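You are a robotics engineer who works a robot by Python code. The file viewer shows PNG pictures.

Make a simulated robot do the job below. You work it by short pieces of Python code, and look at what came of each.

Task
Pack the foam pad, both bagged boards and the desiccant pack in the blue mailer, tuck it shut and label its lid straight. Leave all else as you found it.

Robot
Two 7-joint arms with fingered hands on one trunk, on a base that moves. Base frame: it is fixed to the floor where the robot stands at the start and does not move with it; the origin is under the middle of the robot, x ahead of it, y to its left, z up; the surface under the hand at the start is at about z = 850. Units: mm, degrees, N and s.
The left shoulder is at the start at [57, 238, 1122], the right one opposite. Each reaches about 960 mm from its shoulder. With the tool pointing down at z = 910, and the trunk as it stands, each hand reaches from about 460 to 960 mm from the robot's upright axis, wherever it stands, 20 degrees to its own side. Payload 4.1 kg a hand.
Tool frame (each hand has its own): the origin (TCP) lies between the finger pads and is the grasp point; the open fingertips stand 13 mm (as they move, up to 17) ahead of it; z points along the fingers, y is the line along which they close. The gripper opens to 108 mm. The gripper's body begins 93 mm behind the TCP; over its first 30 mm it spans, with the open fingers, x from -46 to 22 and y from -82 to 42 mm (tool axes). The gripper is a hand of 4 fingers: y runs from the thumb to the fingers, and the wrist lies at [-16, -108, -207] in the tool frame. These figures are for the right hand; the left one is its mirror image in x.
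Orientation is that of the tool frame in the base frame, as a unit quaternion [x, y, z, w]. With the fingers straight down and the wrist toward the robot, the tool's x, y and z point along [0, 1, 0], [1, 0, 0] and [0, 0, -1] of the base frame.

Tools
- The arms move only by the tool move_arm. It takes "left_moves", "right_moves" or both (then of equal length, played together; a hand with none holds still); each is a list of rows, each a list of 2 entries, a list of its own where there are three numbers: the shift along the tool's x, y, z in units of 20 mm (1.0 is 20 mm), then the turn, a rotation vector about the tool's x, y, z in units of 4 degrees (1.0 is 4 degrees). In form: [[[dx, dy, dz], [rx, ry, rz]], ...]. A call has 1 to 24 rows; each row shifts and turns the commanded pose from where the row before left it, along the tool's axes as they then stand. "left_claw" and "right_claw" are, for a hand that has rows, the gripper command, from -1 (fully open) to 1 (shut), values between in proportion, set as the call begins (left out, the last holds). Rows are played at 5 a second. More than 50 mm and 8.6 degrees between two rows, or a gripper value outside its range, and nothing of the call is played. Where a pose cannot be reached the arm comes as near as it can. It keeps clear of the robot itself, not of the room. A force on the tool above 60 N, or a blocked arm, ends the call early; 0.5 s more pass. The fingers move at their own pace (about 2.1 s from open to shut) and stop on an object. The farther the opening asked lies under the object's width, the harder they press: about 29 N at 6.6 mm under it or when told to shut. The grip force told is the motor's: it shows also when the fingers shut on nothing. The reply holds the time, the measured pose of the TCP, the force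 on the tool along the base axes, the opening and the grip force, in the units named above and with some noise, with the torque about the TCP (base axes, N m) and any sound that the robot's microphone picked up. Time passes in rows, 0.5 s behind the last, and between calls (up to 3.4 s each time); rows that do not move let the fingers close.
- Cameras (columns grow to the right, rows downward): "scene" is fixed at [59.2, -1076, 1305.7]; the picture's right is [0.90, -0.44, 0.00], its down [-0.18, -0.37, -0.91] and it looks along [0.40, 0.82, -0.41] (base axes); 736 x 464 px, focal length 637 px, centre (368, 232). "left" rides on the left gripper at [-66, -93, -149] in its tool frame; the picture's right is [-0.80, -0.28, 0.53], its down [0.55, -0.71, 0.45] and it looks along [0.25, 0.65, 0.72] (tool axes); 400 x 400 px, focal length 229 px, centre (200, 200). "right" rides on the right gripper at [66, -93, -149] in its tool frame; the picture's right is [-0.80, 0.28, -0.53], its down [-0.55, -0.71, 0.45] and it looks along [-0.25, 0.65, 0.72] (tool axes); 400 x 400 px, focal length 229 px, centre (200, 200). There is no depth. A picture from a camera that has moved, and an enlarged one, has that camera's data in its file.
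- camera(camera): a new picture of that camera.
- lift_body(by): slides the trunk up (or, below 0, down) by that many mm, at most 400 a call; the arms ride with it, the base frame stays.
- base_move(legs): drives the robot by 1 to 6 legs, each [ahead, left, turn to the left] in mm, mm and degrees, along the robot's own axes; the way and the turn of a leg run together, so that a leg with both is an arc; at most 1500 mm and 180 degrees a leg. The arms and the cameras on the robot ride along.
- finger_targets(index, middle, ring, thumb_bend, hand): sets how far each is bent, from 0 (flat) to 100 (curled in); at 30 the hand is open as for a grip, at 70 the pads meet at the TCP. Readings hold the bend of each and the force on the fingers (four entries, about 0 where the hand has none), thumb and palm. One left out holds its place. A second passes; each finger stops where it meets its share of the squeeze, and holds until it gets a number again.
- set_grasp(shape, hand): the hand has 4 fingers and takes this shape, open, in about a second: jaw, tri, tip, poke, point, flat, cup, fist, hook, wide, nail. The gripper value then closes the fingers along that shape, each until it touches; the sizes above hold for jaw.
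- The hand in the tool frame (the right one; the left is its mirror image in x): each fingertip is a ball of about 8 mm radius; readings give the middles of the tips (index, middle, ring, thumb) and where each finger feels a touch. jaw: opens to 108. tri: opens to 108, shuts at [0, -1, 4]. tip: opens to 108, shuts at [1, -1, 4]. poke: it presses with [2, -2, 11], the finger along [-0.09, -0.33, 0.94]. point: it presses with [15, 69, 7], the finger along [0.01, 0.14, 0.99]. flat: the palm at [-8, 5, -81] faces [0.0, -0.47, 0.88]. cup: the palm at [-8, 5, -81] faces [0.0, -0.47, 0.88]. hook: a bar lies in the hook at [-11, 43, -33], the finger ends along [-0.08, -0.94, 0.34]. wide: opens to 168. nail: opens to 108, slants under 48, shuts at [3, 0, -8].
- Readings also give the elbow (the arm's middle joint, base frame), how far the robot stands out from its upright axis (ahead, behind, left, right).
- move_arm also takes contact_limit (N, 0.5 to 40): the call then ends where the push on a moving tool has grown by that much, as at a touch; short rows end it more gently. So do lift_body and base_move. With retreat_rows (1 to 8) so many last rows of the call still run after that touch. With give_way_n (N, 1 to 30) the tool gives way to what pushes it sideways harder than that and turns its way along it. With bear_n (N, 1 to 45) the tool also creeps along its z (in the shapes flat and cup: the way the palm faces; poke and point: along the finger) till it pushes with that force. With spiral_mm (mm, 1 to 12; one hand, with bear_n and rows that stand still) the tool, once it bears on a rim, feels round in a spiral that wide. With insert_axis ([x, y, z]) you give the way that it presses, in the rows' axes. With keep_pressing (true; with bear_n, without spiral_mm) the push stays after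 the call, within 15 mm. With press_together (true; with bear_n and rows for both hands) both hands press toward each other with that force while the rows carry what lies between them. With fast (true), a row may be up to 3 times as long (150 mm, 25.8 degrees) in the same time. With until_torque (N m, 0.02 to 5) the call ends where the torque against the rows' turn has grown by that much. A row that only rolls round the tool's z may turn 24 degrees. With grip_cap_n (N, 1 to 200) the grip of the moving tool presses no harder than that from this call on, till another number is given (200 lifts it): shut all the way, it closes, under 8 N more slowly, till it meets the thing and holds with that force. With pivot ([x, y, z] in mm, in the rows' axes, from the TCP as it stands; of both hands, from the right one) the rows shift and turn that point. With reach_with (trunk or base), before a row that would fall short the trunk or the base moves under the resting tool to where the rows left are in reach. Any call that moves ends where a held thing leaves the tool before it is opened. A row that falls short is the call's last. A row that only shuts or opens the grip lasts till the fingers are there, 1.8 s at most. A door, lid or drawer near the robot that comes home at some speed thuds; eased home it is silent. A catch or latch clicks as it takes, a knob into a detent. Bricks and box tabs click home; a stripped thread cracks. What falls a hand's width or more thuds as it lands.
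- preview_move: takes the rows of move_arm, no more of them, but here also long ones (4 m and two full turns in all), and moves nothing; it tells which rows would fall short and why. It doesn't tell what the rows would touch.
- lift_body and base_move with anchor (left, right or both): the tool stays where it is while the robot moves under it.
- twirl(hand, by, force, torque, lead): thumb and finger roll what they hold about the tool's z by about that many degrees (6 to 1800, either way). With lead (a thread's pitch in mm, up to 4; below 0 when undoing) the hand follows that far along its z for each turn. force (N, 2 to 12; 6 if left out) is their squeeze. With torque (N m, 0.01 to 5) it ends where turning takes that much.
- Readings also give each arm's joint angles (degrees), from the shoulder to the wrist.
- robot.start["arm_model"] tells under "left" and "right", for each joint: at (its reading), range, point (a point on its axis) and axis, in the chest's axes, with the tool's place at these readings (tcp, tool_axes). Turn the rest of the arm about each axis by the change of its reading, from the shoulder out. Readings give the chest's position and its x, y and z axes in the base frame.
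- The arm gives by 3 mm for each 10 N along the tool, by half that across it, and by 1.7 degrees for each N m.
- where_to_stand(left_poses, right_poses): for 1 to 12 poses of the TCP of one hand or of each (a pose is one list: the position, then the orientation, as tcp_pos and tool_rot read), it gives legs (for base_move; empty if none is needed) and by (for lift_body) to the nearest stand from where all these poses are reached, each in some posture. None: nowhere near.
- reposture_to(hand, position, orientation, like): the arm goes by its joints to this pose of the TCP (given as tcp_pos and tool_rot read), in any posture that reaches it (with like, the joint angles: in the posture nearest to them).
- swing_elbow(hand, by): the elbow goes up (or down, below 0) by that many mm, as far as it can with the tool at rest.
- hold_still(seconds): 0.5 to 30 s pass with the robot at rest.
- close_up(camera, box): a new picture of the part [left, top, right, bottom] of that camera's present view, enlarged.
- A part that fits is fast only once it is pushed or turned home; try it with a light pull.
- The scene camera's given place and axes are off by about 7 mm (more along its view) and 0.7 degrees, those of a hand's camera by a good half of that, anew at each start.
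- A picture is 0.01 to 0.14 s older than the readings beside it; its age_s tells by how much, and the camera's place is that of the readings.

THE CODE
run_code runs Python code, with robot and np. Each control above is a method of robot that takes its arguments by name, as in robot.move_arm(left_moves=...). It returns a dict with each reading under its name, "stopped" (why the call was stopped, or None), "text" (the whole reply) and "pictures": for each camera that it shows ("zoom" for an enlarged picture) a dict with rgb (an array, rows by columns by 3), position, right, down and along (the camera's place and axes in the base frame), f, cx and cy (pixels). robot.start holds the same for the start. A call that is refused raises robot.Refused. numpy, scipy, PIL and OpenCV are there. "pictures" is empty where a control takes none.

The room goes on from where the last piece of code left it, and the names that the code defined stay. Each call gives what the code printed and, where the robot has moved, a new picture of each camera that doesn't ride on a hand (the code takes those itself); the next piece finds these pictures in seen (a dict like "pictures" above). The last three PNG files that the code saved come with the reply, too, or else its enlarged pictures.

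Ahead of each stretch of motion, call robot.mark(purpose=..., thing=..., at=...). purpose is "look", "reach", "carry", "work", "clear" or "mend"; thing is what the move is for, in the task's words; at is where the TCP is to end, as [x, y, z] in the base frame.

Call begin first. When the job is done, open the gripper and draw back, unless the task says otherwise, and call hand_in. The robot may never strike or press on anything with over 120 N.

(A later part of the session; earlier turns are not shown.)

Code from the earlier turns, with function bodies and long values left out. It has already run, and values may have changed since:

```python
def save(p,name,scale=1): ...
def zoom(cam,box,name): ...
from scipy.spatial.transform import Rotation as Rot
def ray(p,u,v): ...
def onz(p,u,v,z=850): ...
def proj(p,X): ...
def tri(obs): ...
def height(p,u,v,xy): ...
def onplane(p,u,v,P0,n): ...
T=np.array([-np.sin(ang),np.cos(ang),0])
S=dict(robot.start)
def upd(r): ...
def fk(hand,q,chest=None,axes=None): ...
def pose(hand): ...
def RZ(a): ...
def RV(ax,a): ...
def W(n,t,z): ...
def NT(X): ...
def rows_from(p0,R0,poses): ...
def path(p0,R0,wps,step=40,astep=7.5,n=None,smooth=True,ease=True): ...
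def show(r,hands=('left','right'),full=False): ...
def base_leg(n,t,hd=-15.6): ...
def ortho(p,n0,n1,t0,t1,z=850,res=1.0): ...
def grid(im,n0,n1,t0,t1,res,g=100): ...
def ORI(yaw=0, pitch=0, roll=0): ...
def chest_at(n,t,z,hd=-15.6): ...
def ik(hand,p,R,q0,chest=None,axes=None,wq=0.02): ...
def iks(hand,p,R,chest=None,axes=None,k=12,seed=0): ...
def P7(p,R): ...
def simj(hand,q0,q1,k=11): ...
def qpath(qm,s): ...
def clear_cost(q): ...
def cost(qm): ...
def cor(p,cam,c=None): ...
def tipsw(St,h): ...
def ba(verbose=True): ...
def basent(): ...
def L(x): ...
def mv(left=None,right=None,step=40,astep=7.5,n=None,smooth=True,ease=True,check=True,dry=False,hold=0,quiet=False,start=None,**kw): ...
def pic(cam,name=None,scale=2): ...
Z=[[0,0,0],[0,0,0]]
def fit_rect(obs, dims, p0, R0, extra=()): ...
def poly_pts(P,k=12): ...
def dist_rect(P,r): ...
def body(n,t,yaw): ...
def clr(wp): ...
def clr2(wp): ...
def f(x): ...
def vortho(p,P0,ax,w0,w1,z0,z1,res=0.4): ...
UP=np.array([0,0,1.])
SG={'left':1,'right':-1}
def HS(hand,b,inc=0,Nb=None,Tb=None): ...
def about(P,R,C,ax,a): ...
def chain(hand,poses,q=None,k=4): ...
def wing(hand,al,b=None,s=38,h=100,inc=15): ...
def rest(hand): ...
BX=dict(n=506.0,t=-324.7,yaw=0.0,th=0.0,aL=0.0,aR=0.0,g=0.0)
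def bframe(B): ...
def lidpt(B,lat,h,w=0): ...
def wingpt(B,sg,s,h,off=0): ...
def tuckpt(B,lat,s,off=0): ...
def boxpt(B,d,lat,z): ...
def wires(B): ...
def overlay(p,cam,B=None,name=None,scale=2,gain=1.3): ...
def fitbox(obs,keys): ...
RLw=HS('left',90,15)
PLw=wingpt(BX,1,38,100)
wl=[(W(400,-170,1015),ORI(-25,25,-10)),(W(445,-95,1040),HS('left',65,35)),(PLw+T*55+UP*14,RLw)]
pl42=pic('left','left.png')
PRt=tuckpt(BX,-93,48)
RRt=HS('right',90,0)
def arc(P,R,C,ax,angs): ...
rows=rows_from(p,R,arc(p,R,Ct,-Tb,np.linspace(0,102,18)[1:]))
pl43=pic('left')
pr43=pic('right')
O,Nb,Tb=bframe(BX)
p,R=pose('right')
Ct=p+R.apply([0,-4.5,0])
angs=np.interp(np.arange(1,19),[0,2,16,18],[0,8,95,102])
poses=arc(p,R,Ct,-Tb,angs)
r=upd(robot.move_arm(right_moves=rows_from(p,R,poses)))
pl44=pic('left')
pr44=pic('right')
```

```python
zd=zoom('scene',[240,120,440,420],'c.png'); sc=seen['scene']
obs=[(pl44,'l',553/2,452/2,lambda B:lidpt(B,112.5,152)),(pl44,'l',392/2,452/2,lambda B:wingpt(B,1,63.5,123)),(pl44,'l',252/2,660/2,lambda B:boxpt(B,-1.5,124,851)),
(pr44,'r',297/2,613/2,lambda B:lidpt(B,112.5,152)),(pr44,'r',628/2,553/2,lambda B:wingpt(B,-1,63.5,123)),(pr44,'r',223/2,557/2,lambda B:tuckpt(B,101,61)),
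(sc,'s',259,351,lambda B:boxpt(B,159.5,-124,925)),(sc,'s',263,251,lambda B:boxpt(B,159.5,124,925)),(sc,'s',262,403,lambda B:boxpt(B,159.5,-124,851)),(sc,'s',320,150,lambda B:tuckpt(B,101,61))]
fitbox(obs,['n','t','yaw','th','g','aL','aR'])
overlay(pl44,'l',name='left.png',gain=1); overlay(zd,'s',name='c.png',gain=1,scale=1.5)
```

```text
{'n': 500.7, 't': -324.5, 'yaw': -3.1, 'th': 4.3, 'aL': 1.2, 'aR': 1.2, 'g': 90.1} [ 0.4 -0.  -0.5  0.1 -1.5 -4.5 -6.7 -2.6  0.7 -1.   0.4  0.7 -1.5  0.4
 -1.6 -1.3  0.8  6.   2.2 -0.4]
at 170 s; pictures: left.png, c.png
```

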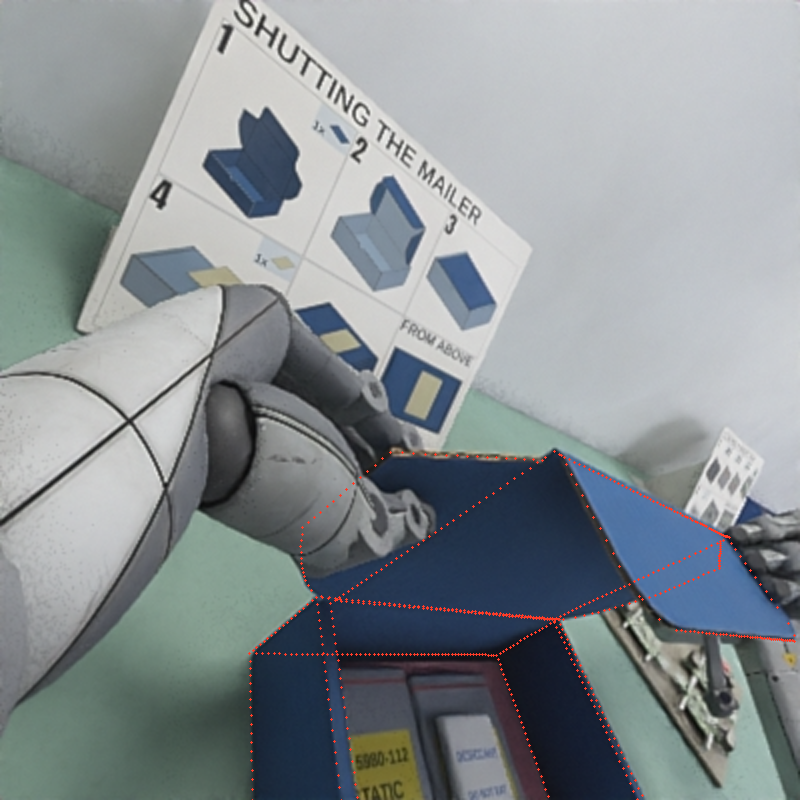

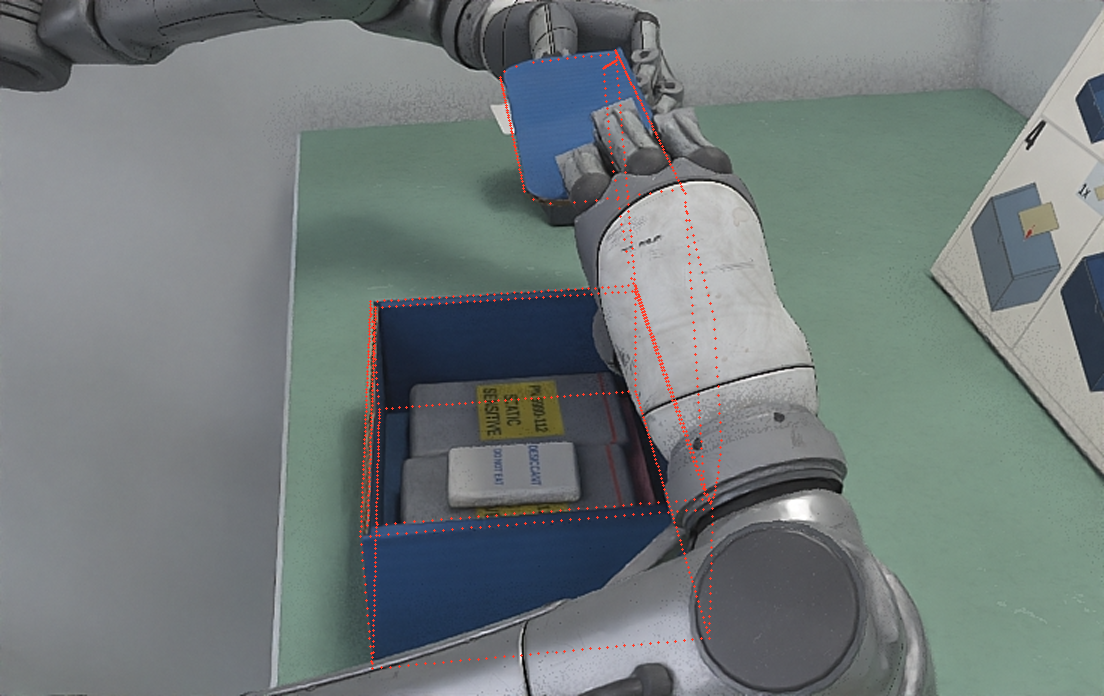

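```python
r=upd(robot.move_arm(right_moves=[Z,Z],right_claw=-0.3)); show(r)
print(S['left_fingertips'],S['right_fingertips'],[l for l in r['text'].split('\n') if 'touch' in l])
pl45=pic('left'); overlay(pl45,'l',name='left.png',gain=1); pr45=pic('right'); overlay(pr45,'r',name='right.png',gain=1)
```

```text
t 173.4 stopped: None
  > right joints allow a turn about the tool's z of: [80.0, -100.0]
left NT [ 505.8 -175.3 1025.9] F(nt) [-0.2 -0.1  0.1] w 0.7 gf 9.2 ff [2.5, 4.2, 0.6, 0.0, 7.0, 0.1] q [21.2, 45.6, -26.0, 112.8, 73.2, -28.7, 60.0] elb [  90.2  187.5 1022.4]
right NT [ 453.6 -416.5 1081.5] F(nt) [0.3 0.6 0.7] w 71.1 gf 0.0 ff [0.4, 0.3, 0.1, 0.0, 0.0, 0.0] q [27.5, 10.4, 15.8, 80.9, 133.8, -92.3, -79.7] elb [ 143.9 -606.2  949.9]
[[-8.9, 4.9, 4.4], [10.0, 5.1, 4.1], [28.6, 6.2, -0.8], [-1.0, -9.4, 2.7]] [[9.1, 42.1, 3.2], [-9.9, 43.3, 4.0], [-27.5, 43.1, 0.0], [-4.8, -43.0, 2.2]] ['left_touch: [[-8.5, -0.5, 3.9], [10.4, -0.8, 4.6], [28.2, -0.4, -0.7], [-1.0, -3.9, 2.2]]', 'right_touch: [[1.9, 41.7, 5.1], -, -, -]']
at 173 s; pictures: scene, left.png, right.png
```

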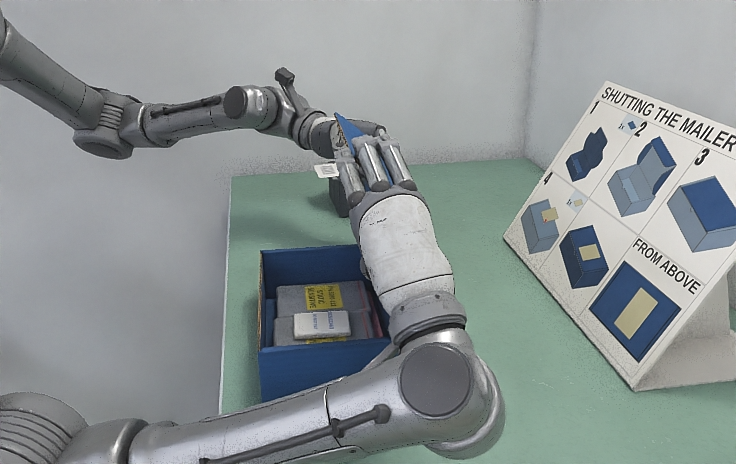

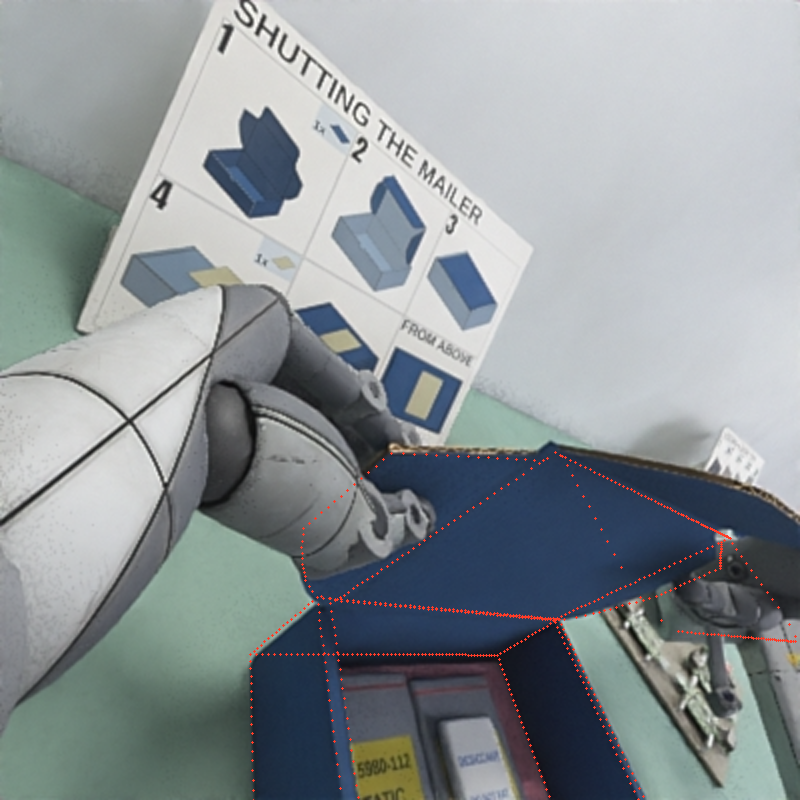

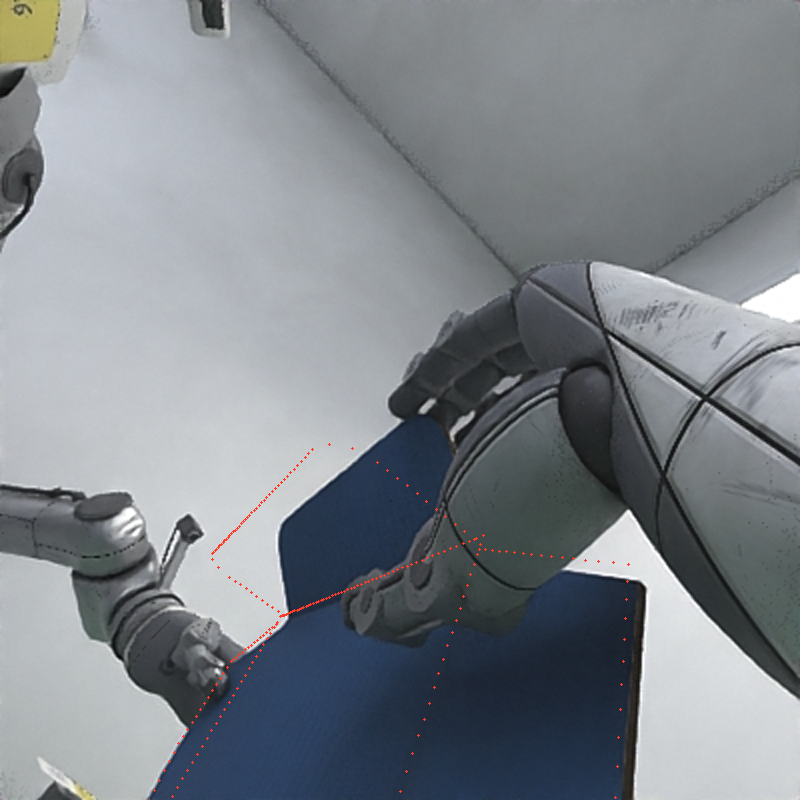

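```python
sc=seen['scene']; zd=zoom('scene',[300,90,420,200],'c.png')
obs=[(pl45,'l',550/2,443/2,lambda B:lidpt(B,112.5,152)),(pl45,'l',392/2,448/2,lambda B:wingpt(B,1,63.5,123)),
(pr45,'r',288/2,617/2,lambda B:lidpt(B,112.5,152)),(pr45,'r',640/2,583/2,lambda B:wingpt(B,-1,63.5,123)),(pr45,'r',281/2,522/2,lambda B:tuckpt(B,101,61)),
(sc,'s',259,351,lambda B:boxpt(B,159.5,-124,925)),(sc,'s',260,251,lambda B:boxpt(B,159.5,124,925)),(sc,'s',335,113,lambda B:tuckpt(B,97,64)),(pl45,'l',252/2,660/2,lambda B:boxpt(B,-1.5,124,851))]
fitbox(obs,['n','t','yaw','th','g','aL','aR'])
overlay(pl45,'l',name='left.png',gain=1); overlay(pr45,'r',name='right.png',gain=1); overlay(zd,'s',name='c.png',gain=1,scale=1.5)
```

```text
{'n': 499.9, 't': -324.5, 'yaw': -2.1, 'th': 1.7, 'aL': 1.0, 'aR': 4.0, 'g': 45.6} [ 0.4  0.6 -0.3  0.1 -1.9  2.3  0.9 -1.5 -0.3  7.1 -0.2  1.9 -0.4  0.1
  0.3 -0.3 -1.  -0.5]
at 173 s; pictures: left.png, right.png, c.png
```

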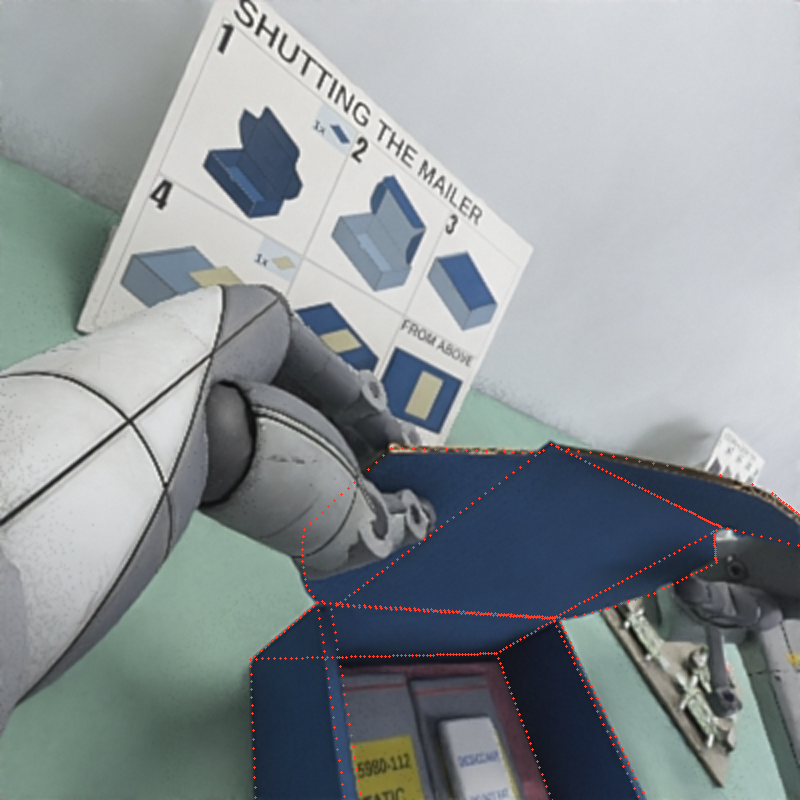

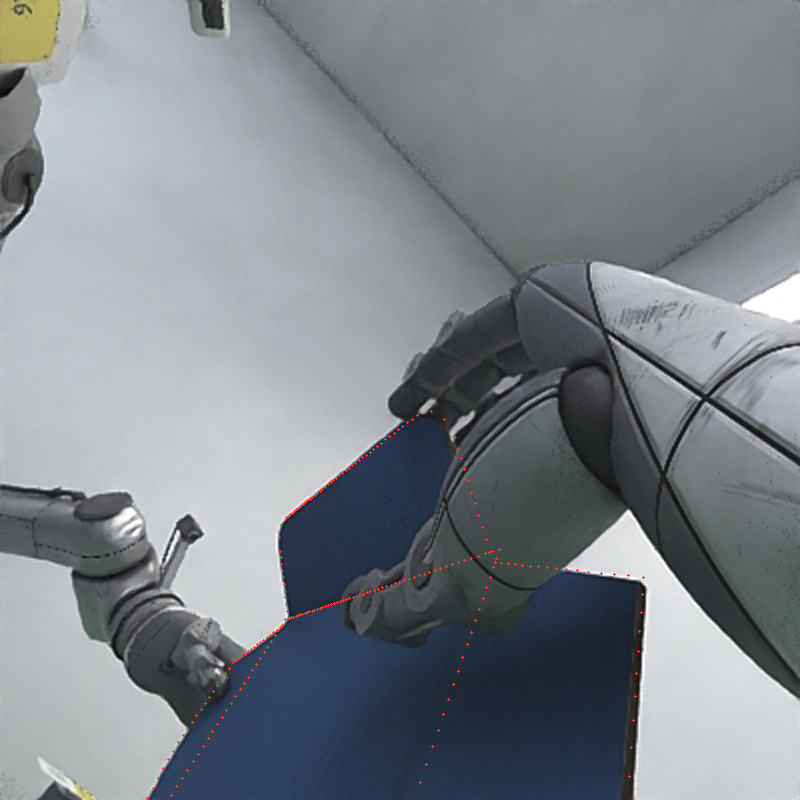

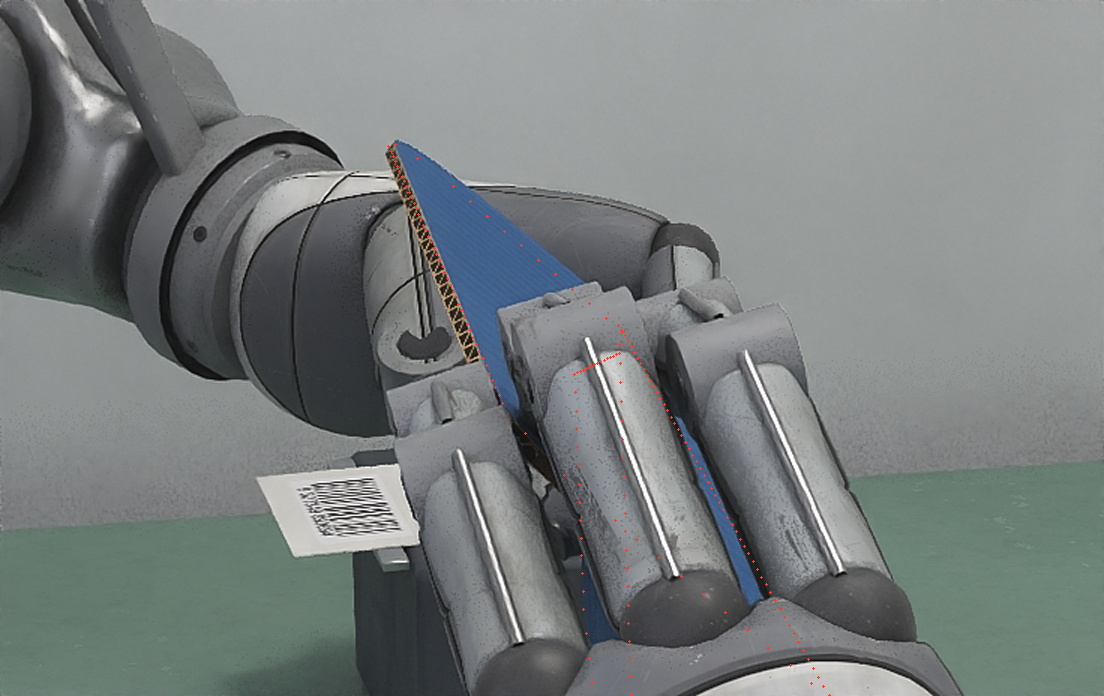

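```python
BX.update(aR=2.0); O,Nb,Tb=bframe(BX)
p,R=pose('right')
PRw=wingpt(BX,-1,38,102); RRw=HS('right',90,15,Nb,Tb); print(NT(PRw))
def rollR(a,inc=0): return RV(-Tb,a)*HS('right',90,inc,Nb,Tb)
robot.mark(purpose='reach',thing='blue mailer side flap',at=L(PRw))
wr=[(p-R.apply([0,0,50])+UP*3,R),(W(465,-528,1075),rollR(70,3)),(PRw-Tb*56+UP*15+Nb*3,RRw)]
r=mv(right=wr,right_claw=-0.1,step=35)
pr46=pic('right'); overlay(pr46,'r',name='right.png',gain=1); pl46=pic('left'); overlay(pl46,'l',name='left.png',gain=1)
```

```text
[ 490.2 -474.7 1027.9]
t 178.1 stopped: None
  > right joints allow a turn about the tool's z of: [180.0, -130.0]
right NT [ 492.  -532.1 1034.6] F(nt) [ 0.7  0.4 -0.2] w 58.9 gf 0.0 ff [0.0, 0.0, 0.0, 0.0, 0.0, 0.0] q [20.7, 62.8, -27.3, 112.0, 101.5, -20.9, 43.3] elb [  64.9 -869.5 1105.6]
at 178 s; pictures: scene, right.png, left.png
```

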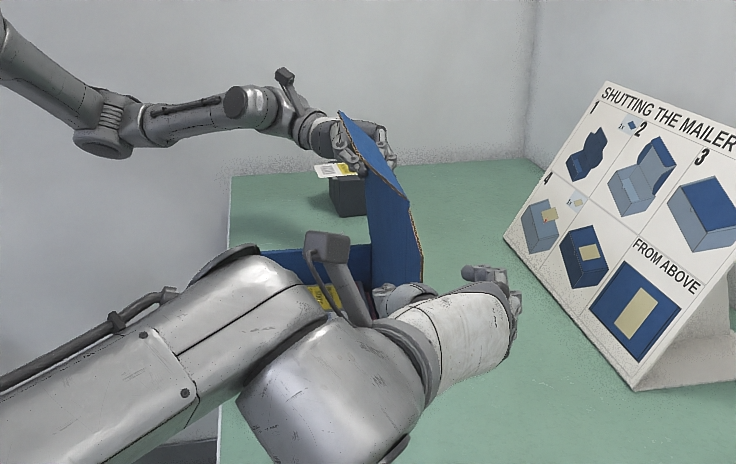

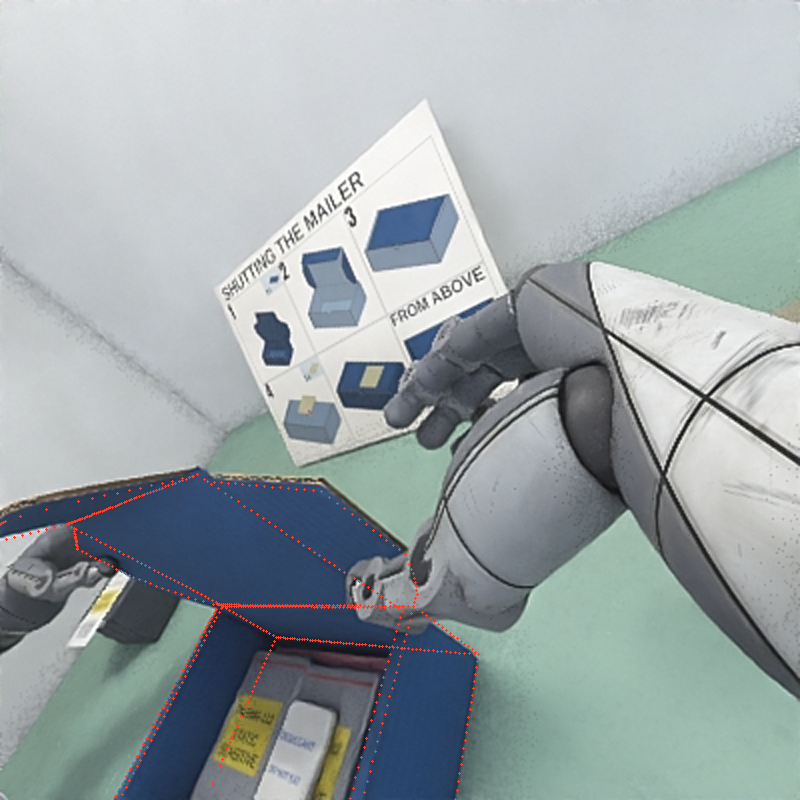

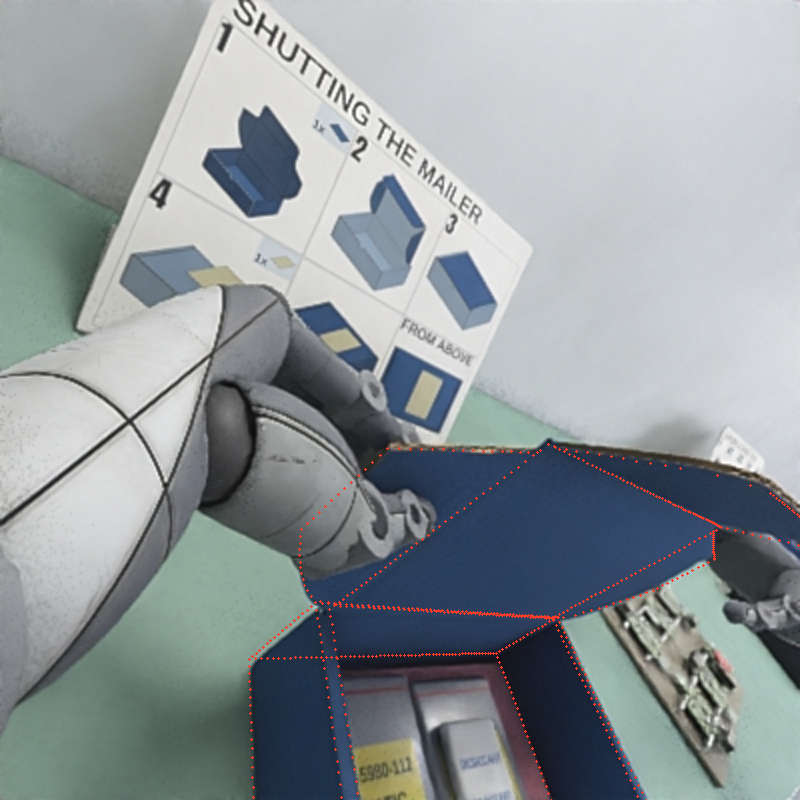

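```python
BX.update(g=41,aR=0.5,th=1.2)
PRw=wingpt(BX,-1,39,102)+RRw.apply([0,3,0])
r=mv(right=[(PRw,RRw)],step=22)
r=upd(robot.move_arm(left_moves=[Z],right_moves=[Z],left_claw=1,right_claw=1,grip_cap_n=18)); show(r)
print(S['left_fingertips'],S['right_fingertips'],[l for l in r['text'].split('\n') if 'touch' in l])
pr47=pic('right'); overlay(pr47,'r',name='right.png',gain=1); pl47=pic('left'); overlay(pl47,'l',name='left.png',gain=1)
```

```text
t 179.4 stopped: None
  > right joints allow a turn about the tool's z of: [170.0, 0.0]
right NT [ 494.6 -474.5 1028.6] F(nt) [ 0.3 -0.2  0.4] w 58.9 gf 0.2 ff [0.0, 0.0, 0.0, 0.0, 0.1, 0.0] q [23.1, 57.8, -35.2, 114.9, 74.2, -16.4, 66.6] elb [  82.6 -848.2 1085.6]
t 182.1 stopped: None
  > left joints allow a turn about the tool's z of: [10.0, -170.0]
  > right joints allow a turn about the tool's z of: [170.0, 0.0]
left NT [ 506.  -175.8 1026.5] F(nt) [0.3 0.8 0.7] w 0.0 gf 18.2 ff [6.7, 5.9, 1.4, 0.1, 13.8, 0.0] q [21.2, 45.6, -26.0, 112.8, 73.2, -28.6, 60.0] elb [  90.2  187.5 1022.4]
right NT [ 494.8 -474.5 1028.6] F(nt) [-0.1  0.3  0.3] w 0.0 gf 17.8 ff [7.0, 2.6, 2.9, 0.1, 12.0, 0.1] q [23.1, 57.8, -35.1, 114.9, 74.2, -16.3, 66.5] elb [  83.  -851.  1079.4]
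[[-7.9, 4.2, 3.4], [9.7, 5.5, 3.7], [27.2, 5.4, -0.6], [-0.3, -8.7, 2.1]] [[8.5, 2.6, 4.4], [-9.7, 3.6, 3.5], [-28.4, 2.7, 0.5], [1.0, -11.1, 3.1]] ['left_touch: [[-6.9, -1.9, 4.1], [8.8, -1.3, 3.9], [27.7, -1.1, -0.9], [-1.1, -4.4, 3.4]]', 'right_touch: [[7.3, -1.6, 3.6], [-9.1, -1.8, 3.4], [-28.3, -3.6, 1.0], [1.6, -5.6, 3.3]]']
at 182 s; pictures: scene, right.png, left.png
```

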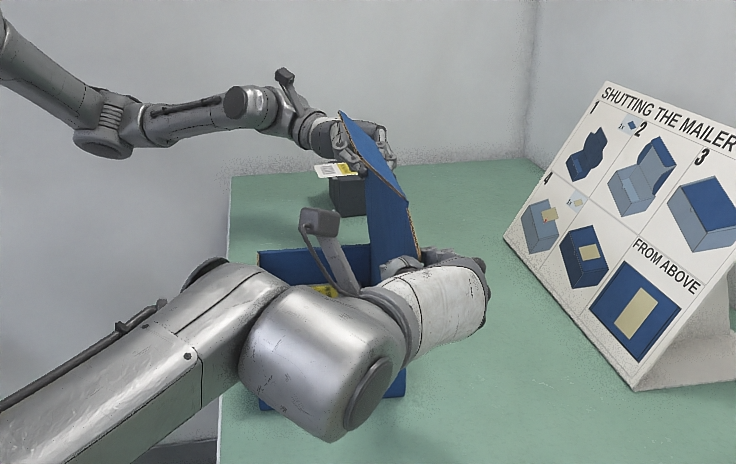

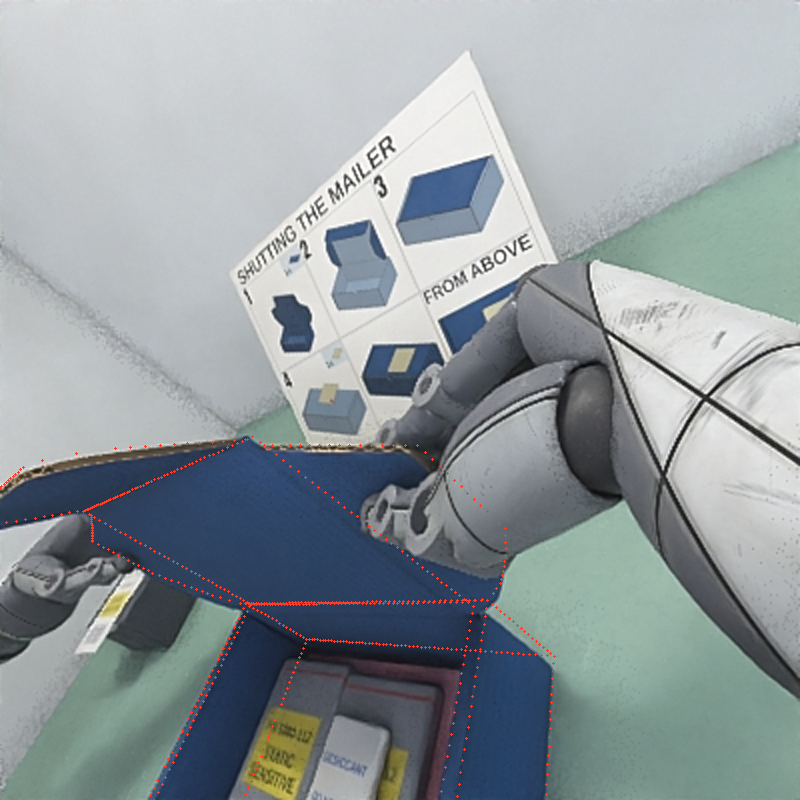

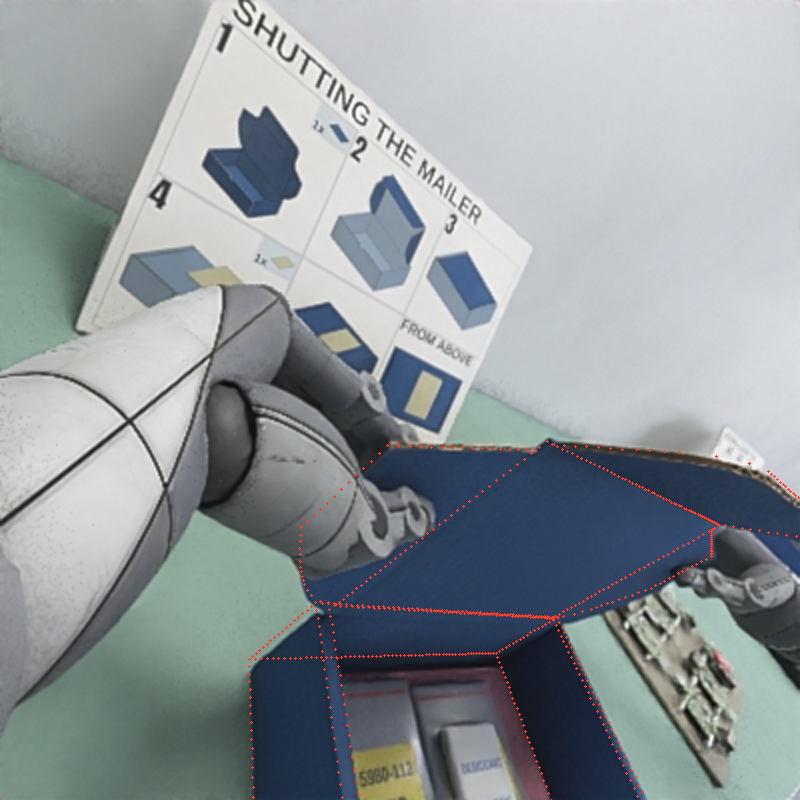

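```python
O,Nb,Tb=bframe(BX)
PC={'left':np.array([0,-2.3,3.3]),'right':np.array([0,-4.0,3.4])}
W0={}
for h in('left','right'):
    p,R=pose(h); c=p+R.apply(PC[h]); cr=lidpt(BX,SG[h]*112.5,c[2]-926); W0[h]=(c,R,cr); print(h,NT(c),NT(cr),np.linalg.norm(c-cr))
def foldpose(h,al,rot,pc=None,th=0):
    c,R,cr=W0[h]; s=np.linalg.norm((c-cr)[:2]); a=np.radians(al)
    c2=cr+SG[h]*Tb*s*np.cos(a)-Nb*s*np.sin(a); c2[2]=c[2]
    if th: c2=about(c2,R,O,-Tb,th)[0]
    R2=RZ(SG[h]*rot)*R
    return c2-R2.apply(PC[h] if pc is None else pc),R2
als=[2,6,12,18,24,30,36,42,48,54,59,62]
rowsF={h+'_moves':rows_from(*pose(h),[foldpose(h,a,a*k) for a in als]) for h,k in(('left',0.88),('right',0.8))}
print(robot.preview_move(**rowsF)['text'])
als2=[6,14,22,30,38,46,54,62,70,78,86,94,99]
print(robot.preview_move(left_moves=rows_from(*pose('left'),[foldpose('left',a,min(a*0.88,84)) for a in als2]+[foldpose('left',99,84,th=t) for t in (10,20,30,40,45)]),
 right_moves=rows_from(*pose('right'),[foldpose('right',a,min(a*0.8,50)) for a in als2]+[foldpose('right',99,50,th=t) for t in (10,20,30,40,45)]))['text'])
```

```text
left [ 503.7 -179.  1025.6] [ 501.9 -212.  1025.6] 33.02397453636779
right [ 490.9 -471.1 1027.7] [ 493.8 -436.8 1027.7] 34.39654544657393
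every row is in reach
left fingertips at the last pose, as now bent (base frame): [[409.0, -312.0, 1033.0], [407.0, -308.0, 1017.0], [401.0, -301.0, 1001.0], [398.0, -318.0, 1027.0]]
right fingertips at the last pose, as now bent (base frame): [[329.0, -565.0, 1036.0], [325.0, -568.0, 1019.0], [317.0, -570.0, 1002.0], [321.0, -553.0, 1030.0]]
every row is in reach
left fingertips at the last pose, as now bent (base frame): [[340.0, -309.0, 979.0], [337.0, -307.0, 963.0], [328.0, -303.0, 947.0], [333.0, -321.0, 973.0]]
right fingertips at the last pose, as now bent (base frame): [[274.0, -525.0, 981.0], [270.0, -528.0, 963.0], [262.0, -529.0, 947.0], [266.0, -513.0, 974.0]]
at 182 s; pictures: scene
```

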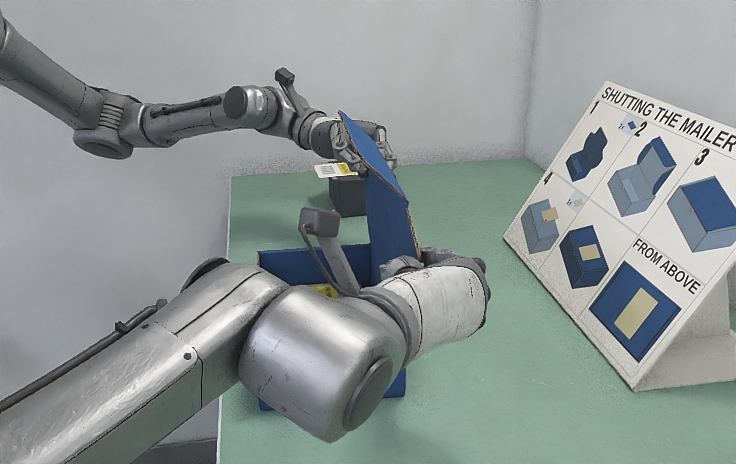

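```python
robot.mark(purpose='work',thing='blue mailer side flaps',at=L(foldpose('left',99,84)[0]))
r=upd(robot.move_arm(**rowsF)); show(r)
print(S['left_fingertips'],S['right_fingertips'],[l for l in r['text'].split('\n') if 'touch' in l])
for h,k in(('left',0.88),('right',0.8)): print(h,NT(pose(h)[0]-foldpose(h,62,62*k)[0]),np.degrees((pose(h)[1]*foldpose(h,62,62*k)[1].inv()).as_rotvec()))
BX.update(aL=62,aR=62)
pr48=pic('right'); overlay(pr48,'r',name='right.png',gain=1); pl48=pic('left'); overlay(pl48,'l',name='left.png',gain=1)
```

```text
t 185.0 stopped: None
  > left joints allow a turn about the tool's z of: [320.0, -20.0]
  > right joints allow a turn about the tool's z of: [30.0, -320.0]
left NT [ 470.7 -187.6 1027.7] F(nt) [-1.7  6.3  2.5] w 0.0 gf 18.0 ff [7.8, 7.2, 2.5, 0.0, 13.5, 0.1] q [1.4, 0.0, -25.6, 121.2, -36.1, -52.6, 111.9] elb [-30.2 -80.8 884.5]
right NT [ 461.  -460.1 1030.3] F(nt) [-0.1 -5.4  2.7] w 0.0 gf 17.7 ff [12.0, 5.9, 3.1, 0.1, 16.3, 0.0] q [0.2, 5.2, -22.8, 125.5, -26.9, -52.1, 108.2] elb [ -37.4 -567.6  885.1]
[[-7.7, 4.5, 3.6], [9.7, 5.5, 3.7], [27.2, 5.4, -0.6], [-1.6, -8.7, 2.4]] [[8.8, 4.4, 5.3], [-9.4, 3.0, 3.6], [-28.2, 1.8, -0.8], [1.5, -10.0, 3.2]] ['left_touch: [[-9.0, 0.4, 3.8], [9.5, -0.6, 2.9], [26.2, -1.1, -1.1], [-0.6, -2.9, 3.2]]', 'right_touch: [[8.9, -1.0, 4.5], [-9.1, -1.9, 3.7], [-26.7, -3.1, -0.6], [0.0, -5.0, 3.2]]']
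left [-1.3  4.1  1.2] [-0.1  0.3 -0. ]
right [-1.7 -3.   1.7] [ 0.  -0.  -0.4]
at 185 s; pictures: scene, right.png, left.png
```

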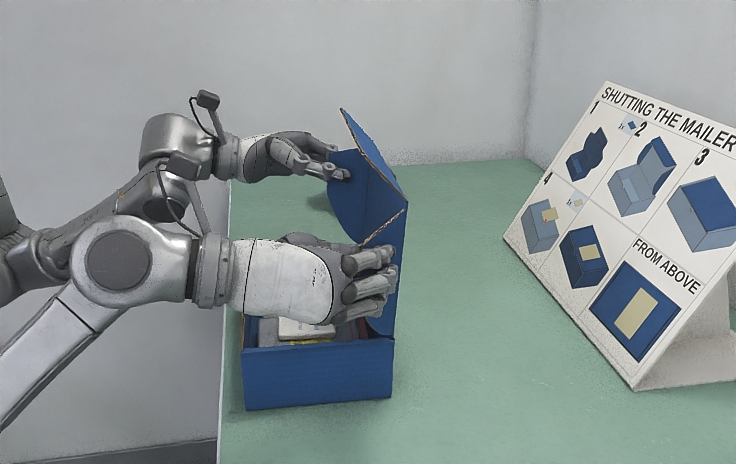

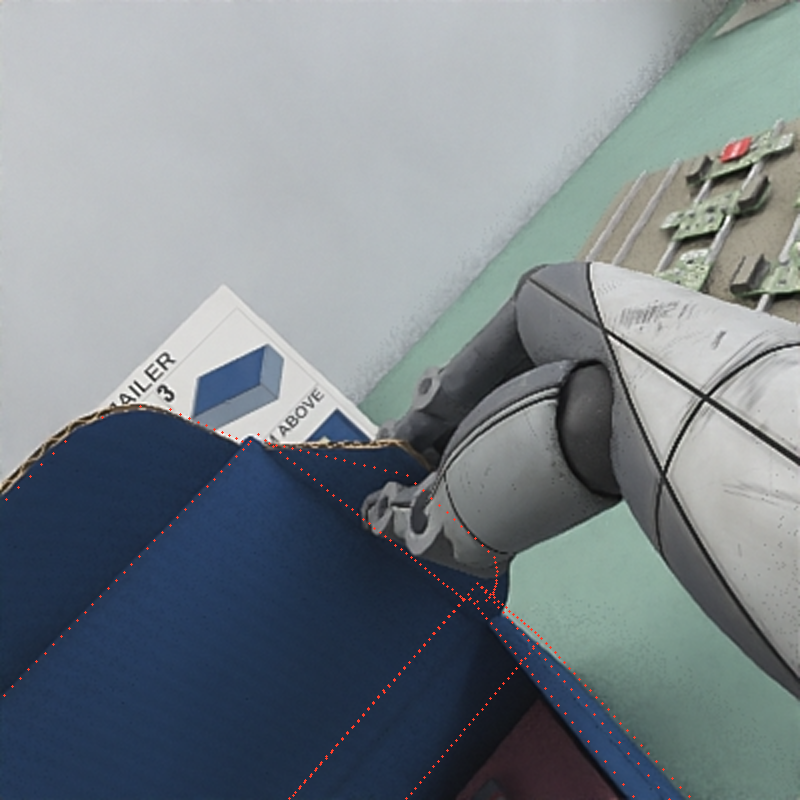

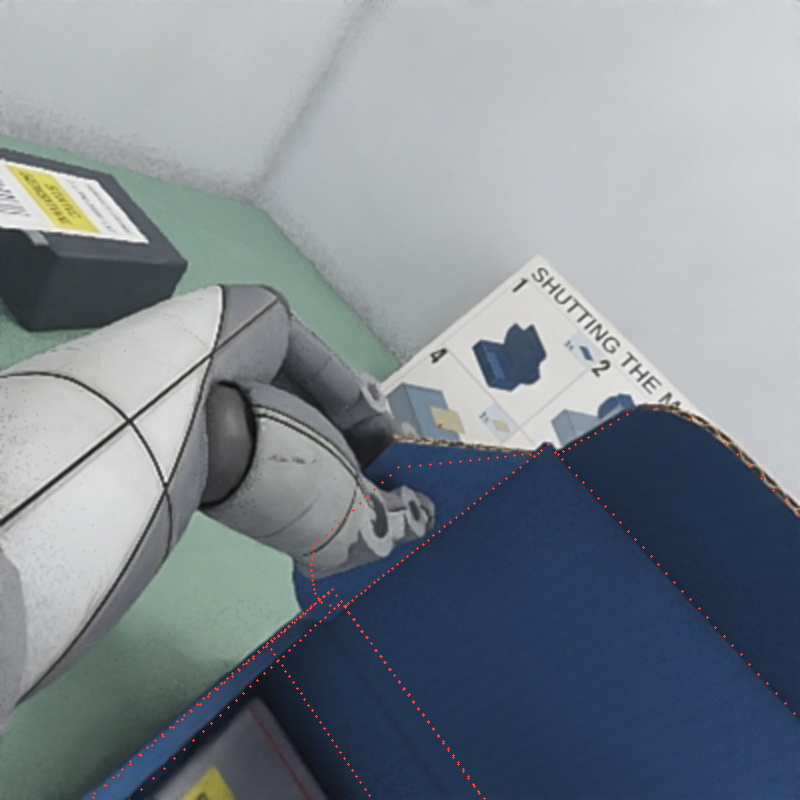

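```python
sc=seen['scene']; zd=zoom('scene',[230,90,430,420],'c.png')
obs=[(pl48,'l',547/2,444/2,lambda B:lidpt(B,112.5,152)),(pl48,'l',394/2,438/2,lambda B:wingpt(B,1,63.5,123)),
(pr48,'r',252/2,437/2,lambda B:lidpt(B,-112.5,152)),(pr48,'r',399/2,443/2,lambda B:wingpt(B,-1,63.5,123)),
(sc,'s',242,352,lambda B:boxpt(B,159.5,-124,925)),(sc,'s',246,411,lambda B:boxpt(B,159.5,-124,851)),(sc,'s',391,397,lambda B:boxpt(B,-1.5,-124,851)),(sc,'s',395,339,lambda B:boxpt(B,-1.5,-124,925)),
(sc,'s',342,109,lambda B:tuckpt(B,97,64)),(sc,'s',407,202,lambda B:lidpt(B,-112.5,152)),(sc,'s',362,247,lambda B:wingpt(B,-1,63.5,123)),(sc,'s',327,153,lambda B:wingpt(B,1,63.5,123))]
fitbox(obs,['n','t','yaw','th','g','aL','aR'])
overlay(pl48,'l',name='left.png',gain=1.3); overlay(pr48,'r',name='right.png',gain=1.3); overlay(zd,'s',name='c.png',gain=1,scale=1.5)
def wingcoord(B,sg,P):
    o=wingpt(B,sg,0,0); es=wingpt(B,sg,1,0)-o; eh=wingpt(B,sg,0,1)-o; en=wingpt(B,sg,0,0,1)-o
    return np.array([(P-o)@es,(P-o)@eh,(P-o)@en])
for h in('left','right'): p,R=pose(h); print(h,wingcoord(BX,SG[h],p+R.apply(PC[h])))
```

```text
{'n': 481.4, 't': -321.8, 'yaw': -1.8, 'th': -6.1, 'aL': 55.3, 'aR': 51.0, 'g': 45.6} [-1.3 -0.9  0.4  0.4  1.6  0.7  3.1 -0.2 -0.9  1.7  1.2 -0.3  2.1 -1.8
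 -1.6  0.6 -0.9 -1.2  0.5  0.6 -0.2 -2.4  0.9 -0.3]
left [29.9 98.8  0.7]
right [ 34.3 101.1  -0.5]
at 185 s; pictures: left.png, right.png, c.png
```

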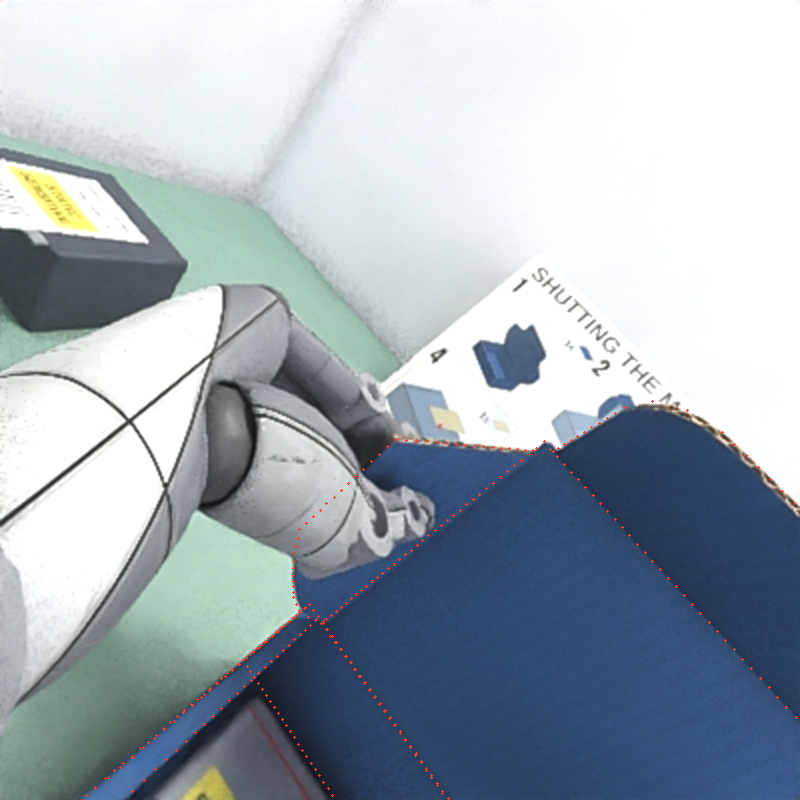

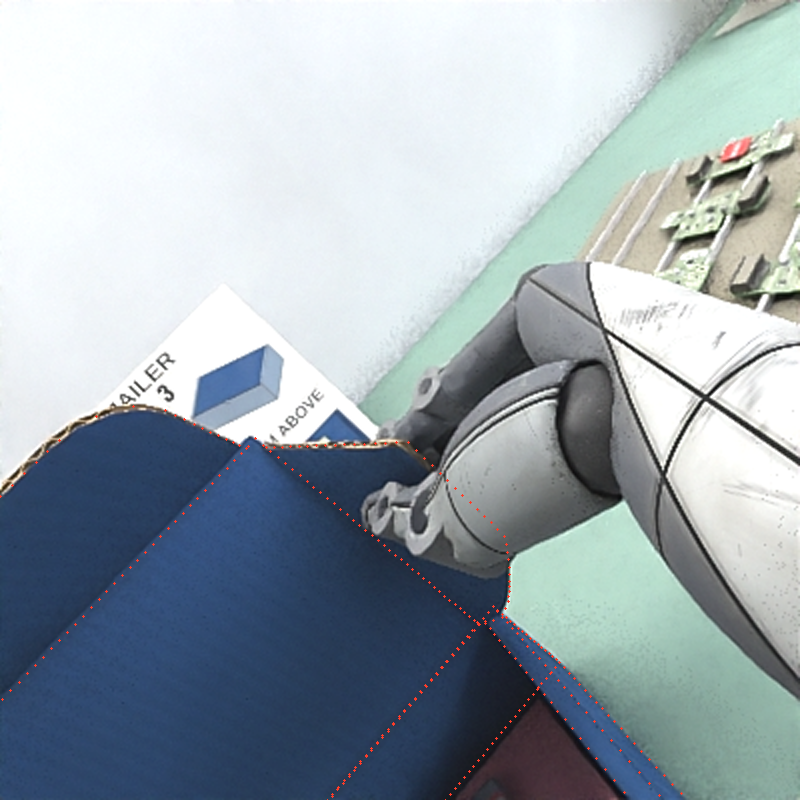

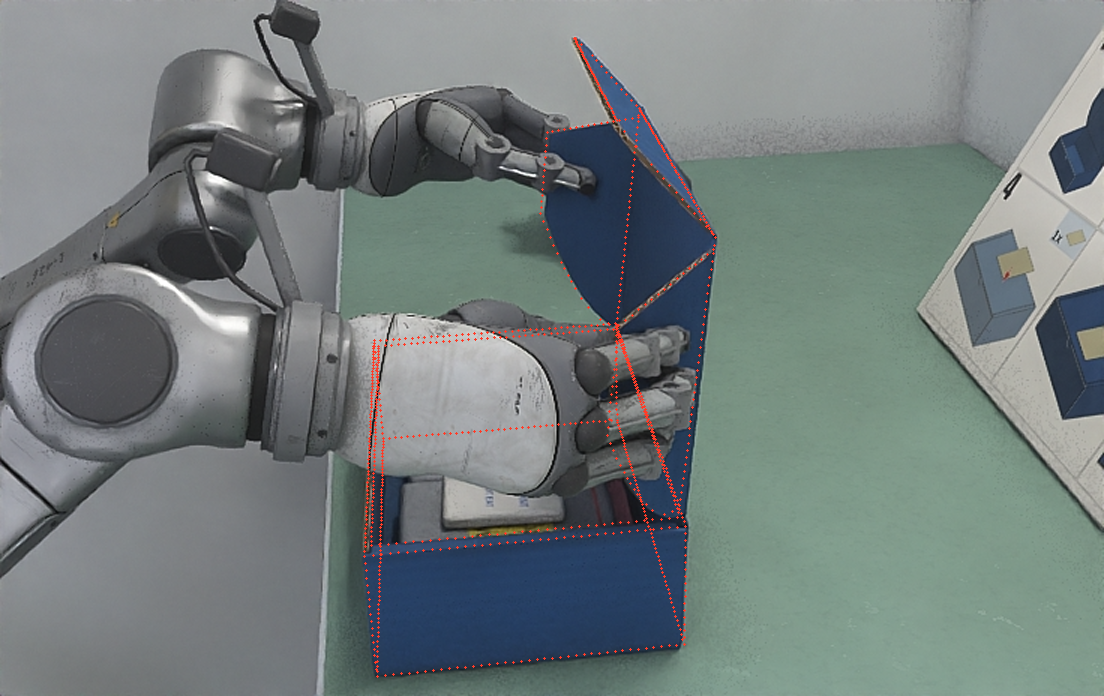

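```python
def crease(B,sg): o=lidpt(B,sg*112.5,0); return o,(lidpt(B,sg*112.5,1)-o)*sg   # axis signed so that + folds
def wingR(B,sg,inc,db=0):
    o=wingpt(B,sg,0,0); es=wingpt(B,sg,1,0)-o; eh=wingpt(B,sg,0,1)-o; en=wingpt(B,sg,0,0,1)-o
    i=np.radians(inc); z=-es*np.cos(i)-eh*np.sin(i); return Rot.from_matrix(np.array([np.cross(en,z),en,z]).T)
def clamp(B,h,s,hh,inc):
    R=wingR(B,SG[h],inc); return wingpt(B,SG[h],s,hh)-R.apply(PC[h]),R
for h in('left','right'):
    print(h,[ (inc,np.degrees((wingR(BX,SG[h],inc).inv()*pose(h)[1]).as_rotvec())) for inc in (20,)])
def Bm(**k): B=dict(BX); B.update(k); return B
pR,RR=pose('right'); pL,RL=pose('left')
seqR=arc(pR,RR,*crease(BX,-1),[8,16,24,32,40])
seqL=[clamp(BX,'left',32,104,i) for i in (28,36,44,52,60)]
# right swings out, fingertips stay on the flap
FT=np.array([-9,6,4.])
def press(B,b,inc=15,s=40,hh=108):
    O_,Nb_,Tb_=bframe(B); R=HS('right',b,inc,Nb_,Tb_); return wingpt(B,-1,s,hh,9)-R.apply(FT),R
B2=Bm(aR=95)
seqR2=[press(B2,b) for b in (8,16,24,32,40,48)]; seqL2=[seqL[-1]]*3+[clamp(Bm(aL=a),'left',32,104,60) for a in (63,71,79,87,95)]
seqR2+= [seqR2[-1]]*2
ths=[1,8,15,22,29,36,43,48]
seqL3=[clamp(Bm(aL=95,th=t),'left',32,104,60) for t in ths]; seqR3=[press(Bm(aR=95,th=t),48) for t in ths]
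rl=rows_from(pL,RL,seqL+seqL2+seqL3); rr_=rows_from(pR,RR,seqR+seqR2+seqR3)
print(robot.preview_move(left_moves=rl,right_moves=rr_)['text'])
chain('left',[('tw',*seqL[-1]),('f',*seqL2[-1]),('t',*seqL3[-1])]); chain('right',[('f',*seqR[-1]),('o',*seqR2[-1]),('t',*seqR3[-1])])
```

```text
left [(20, array([-2. , -9.7,  2.8]))]
right [(20, array([-0.4,  9.4, -3.8]))]
left hand would fall short: row 11, 12, 13, 14, 15, 16, 17, 18, 19, 20, 21 (row 11: joint 6, 7 at its end (1 is at the shoulder); short by 4.0 mm and 7.0 degrees; another posture of the arm reaches the last pose; with reach_with the robot looks for a place from which the rows are in reach)
left fingertips at the last pose, as now bent (base frame): [[320.0, -301.0, 978.0], [316.0, -301.0, 961.0], [307.0, -300.0, 944.0], [313.0, -314.0, 972.0]]
right fingertips at the last pose, as now bent (base frame): [[245.0, -513.0, 984.0], [239.0, -515.0, 967.0], [231.0, -519.0, 950.0], [234.0, -503.0, 977.0]]
l tw [  30   -8  -17  115  -30 -113   72] 0.0 elb [ 141. -152.  952.] wr [ 331. -206. 1222.]
l f [  31  -21  -17   96  -62 -113   98] 22.2 elb [ 123. -231.  973.] wr [ 352. -316. 1199.]
l t [  0  -2 -46 104 -79 -88 159] 0.0 elb [ -44. -105.  886.] wr [ 180. -318. 1007.]
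r f [  2 -18 -26 104 -84 -69 137] 0.0 elb [ -26. -411.  911.] wr [ 252. -319. 1068.]
r o [  2  14 -28 130 -20 -54 111] 0.0 elb [ -27. -624.  894.] wr [ 224. -508. 1085.]
r t [-16  11 -30 129 -31 -38 113] 0.0 elb [-152. -603.  897.] wr [ 145. -506. 1016.]
at 185 s; pictures: scene
```

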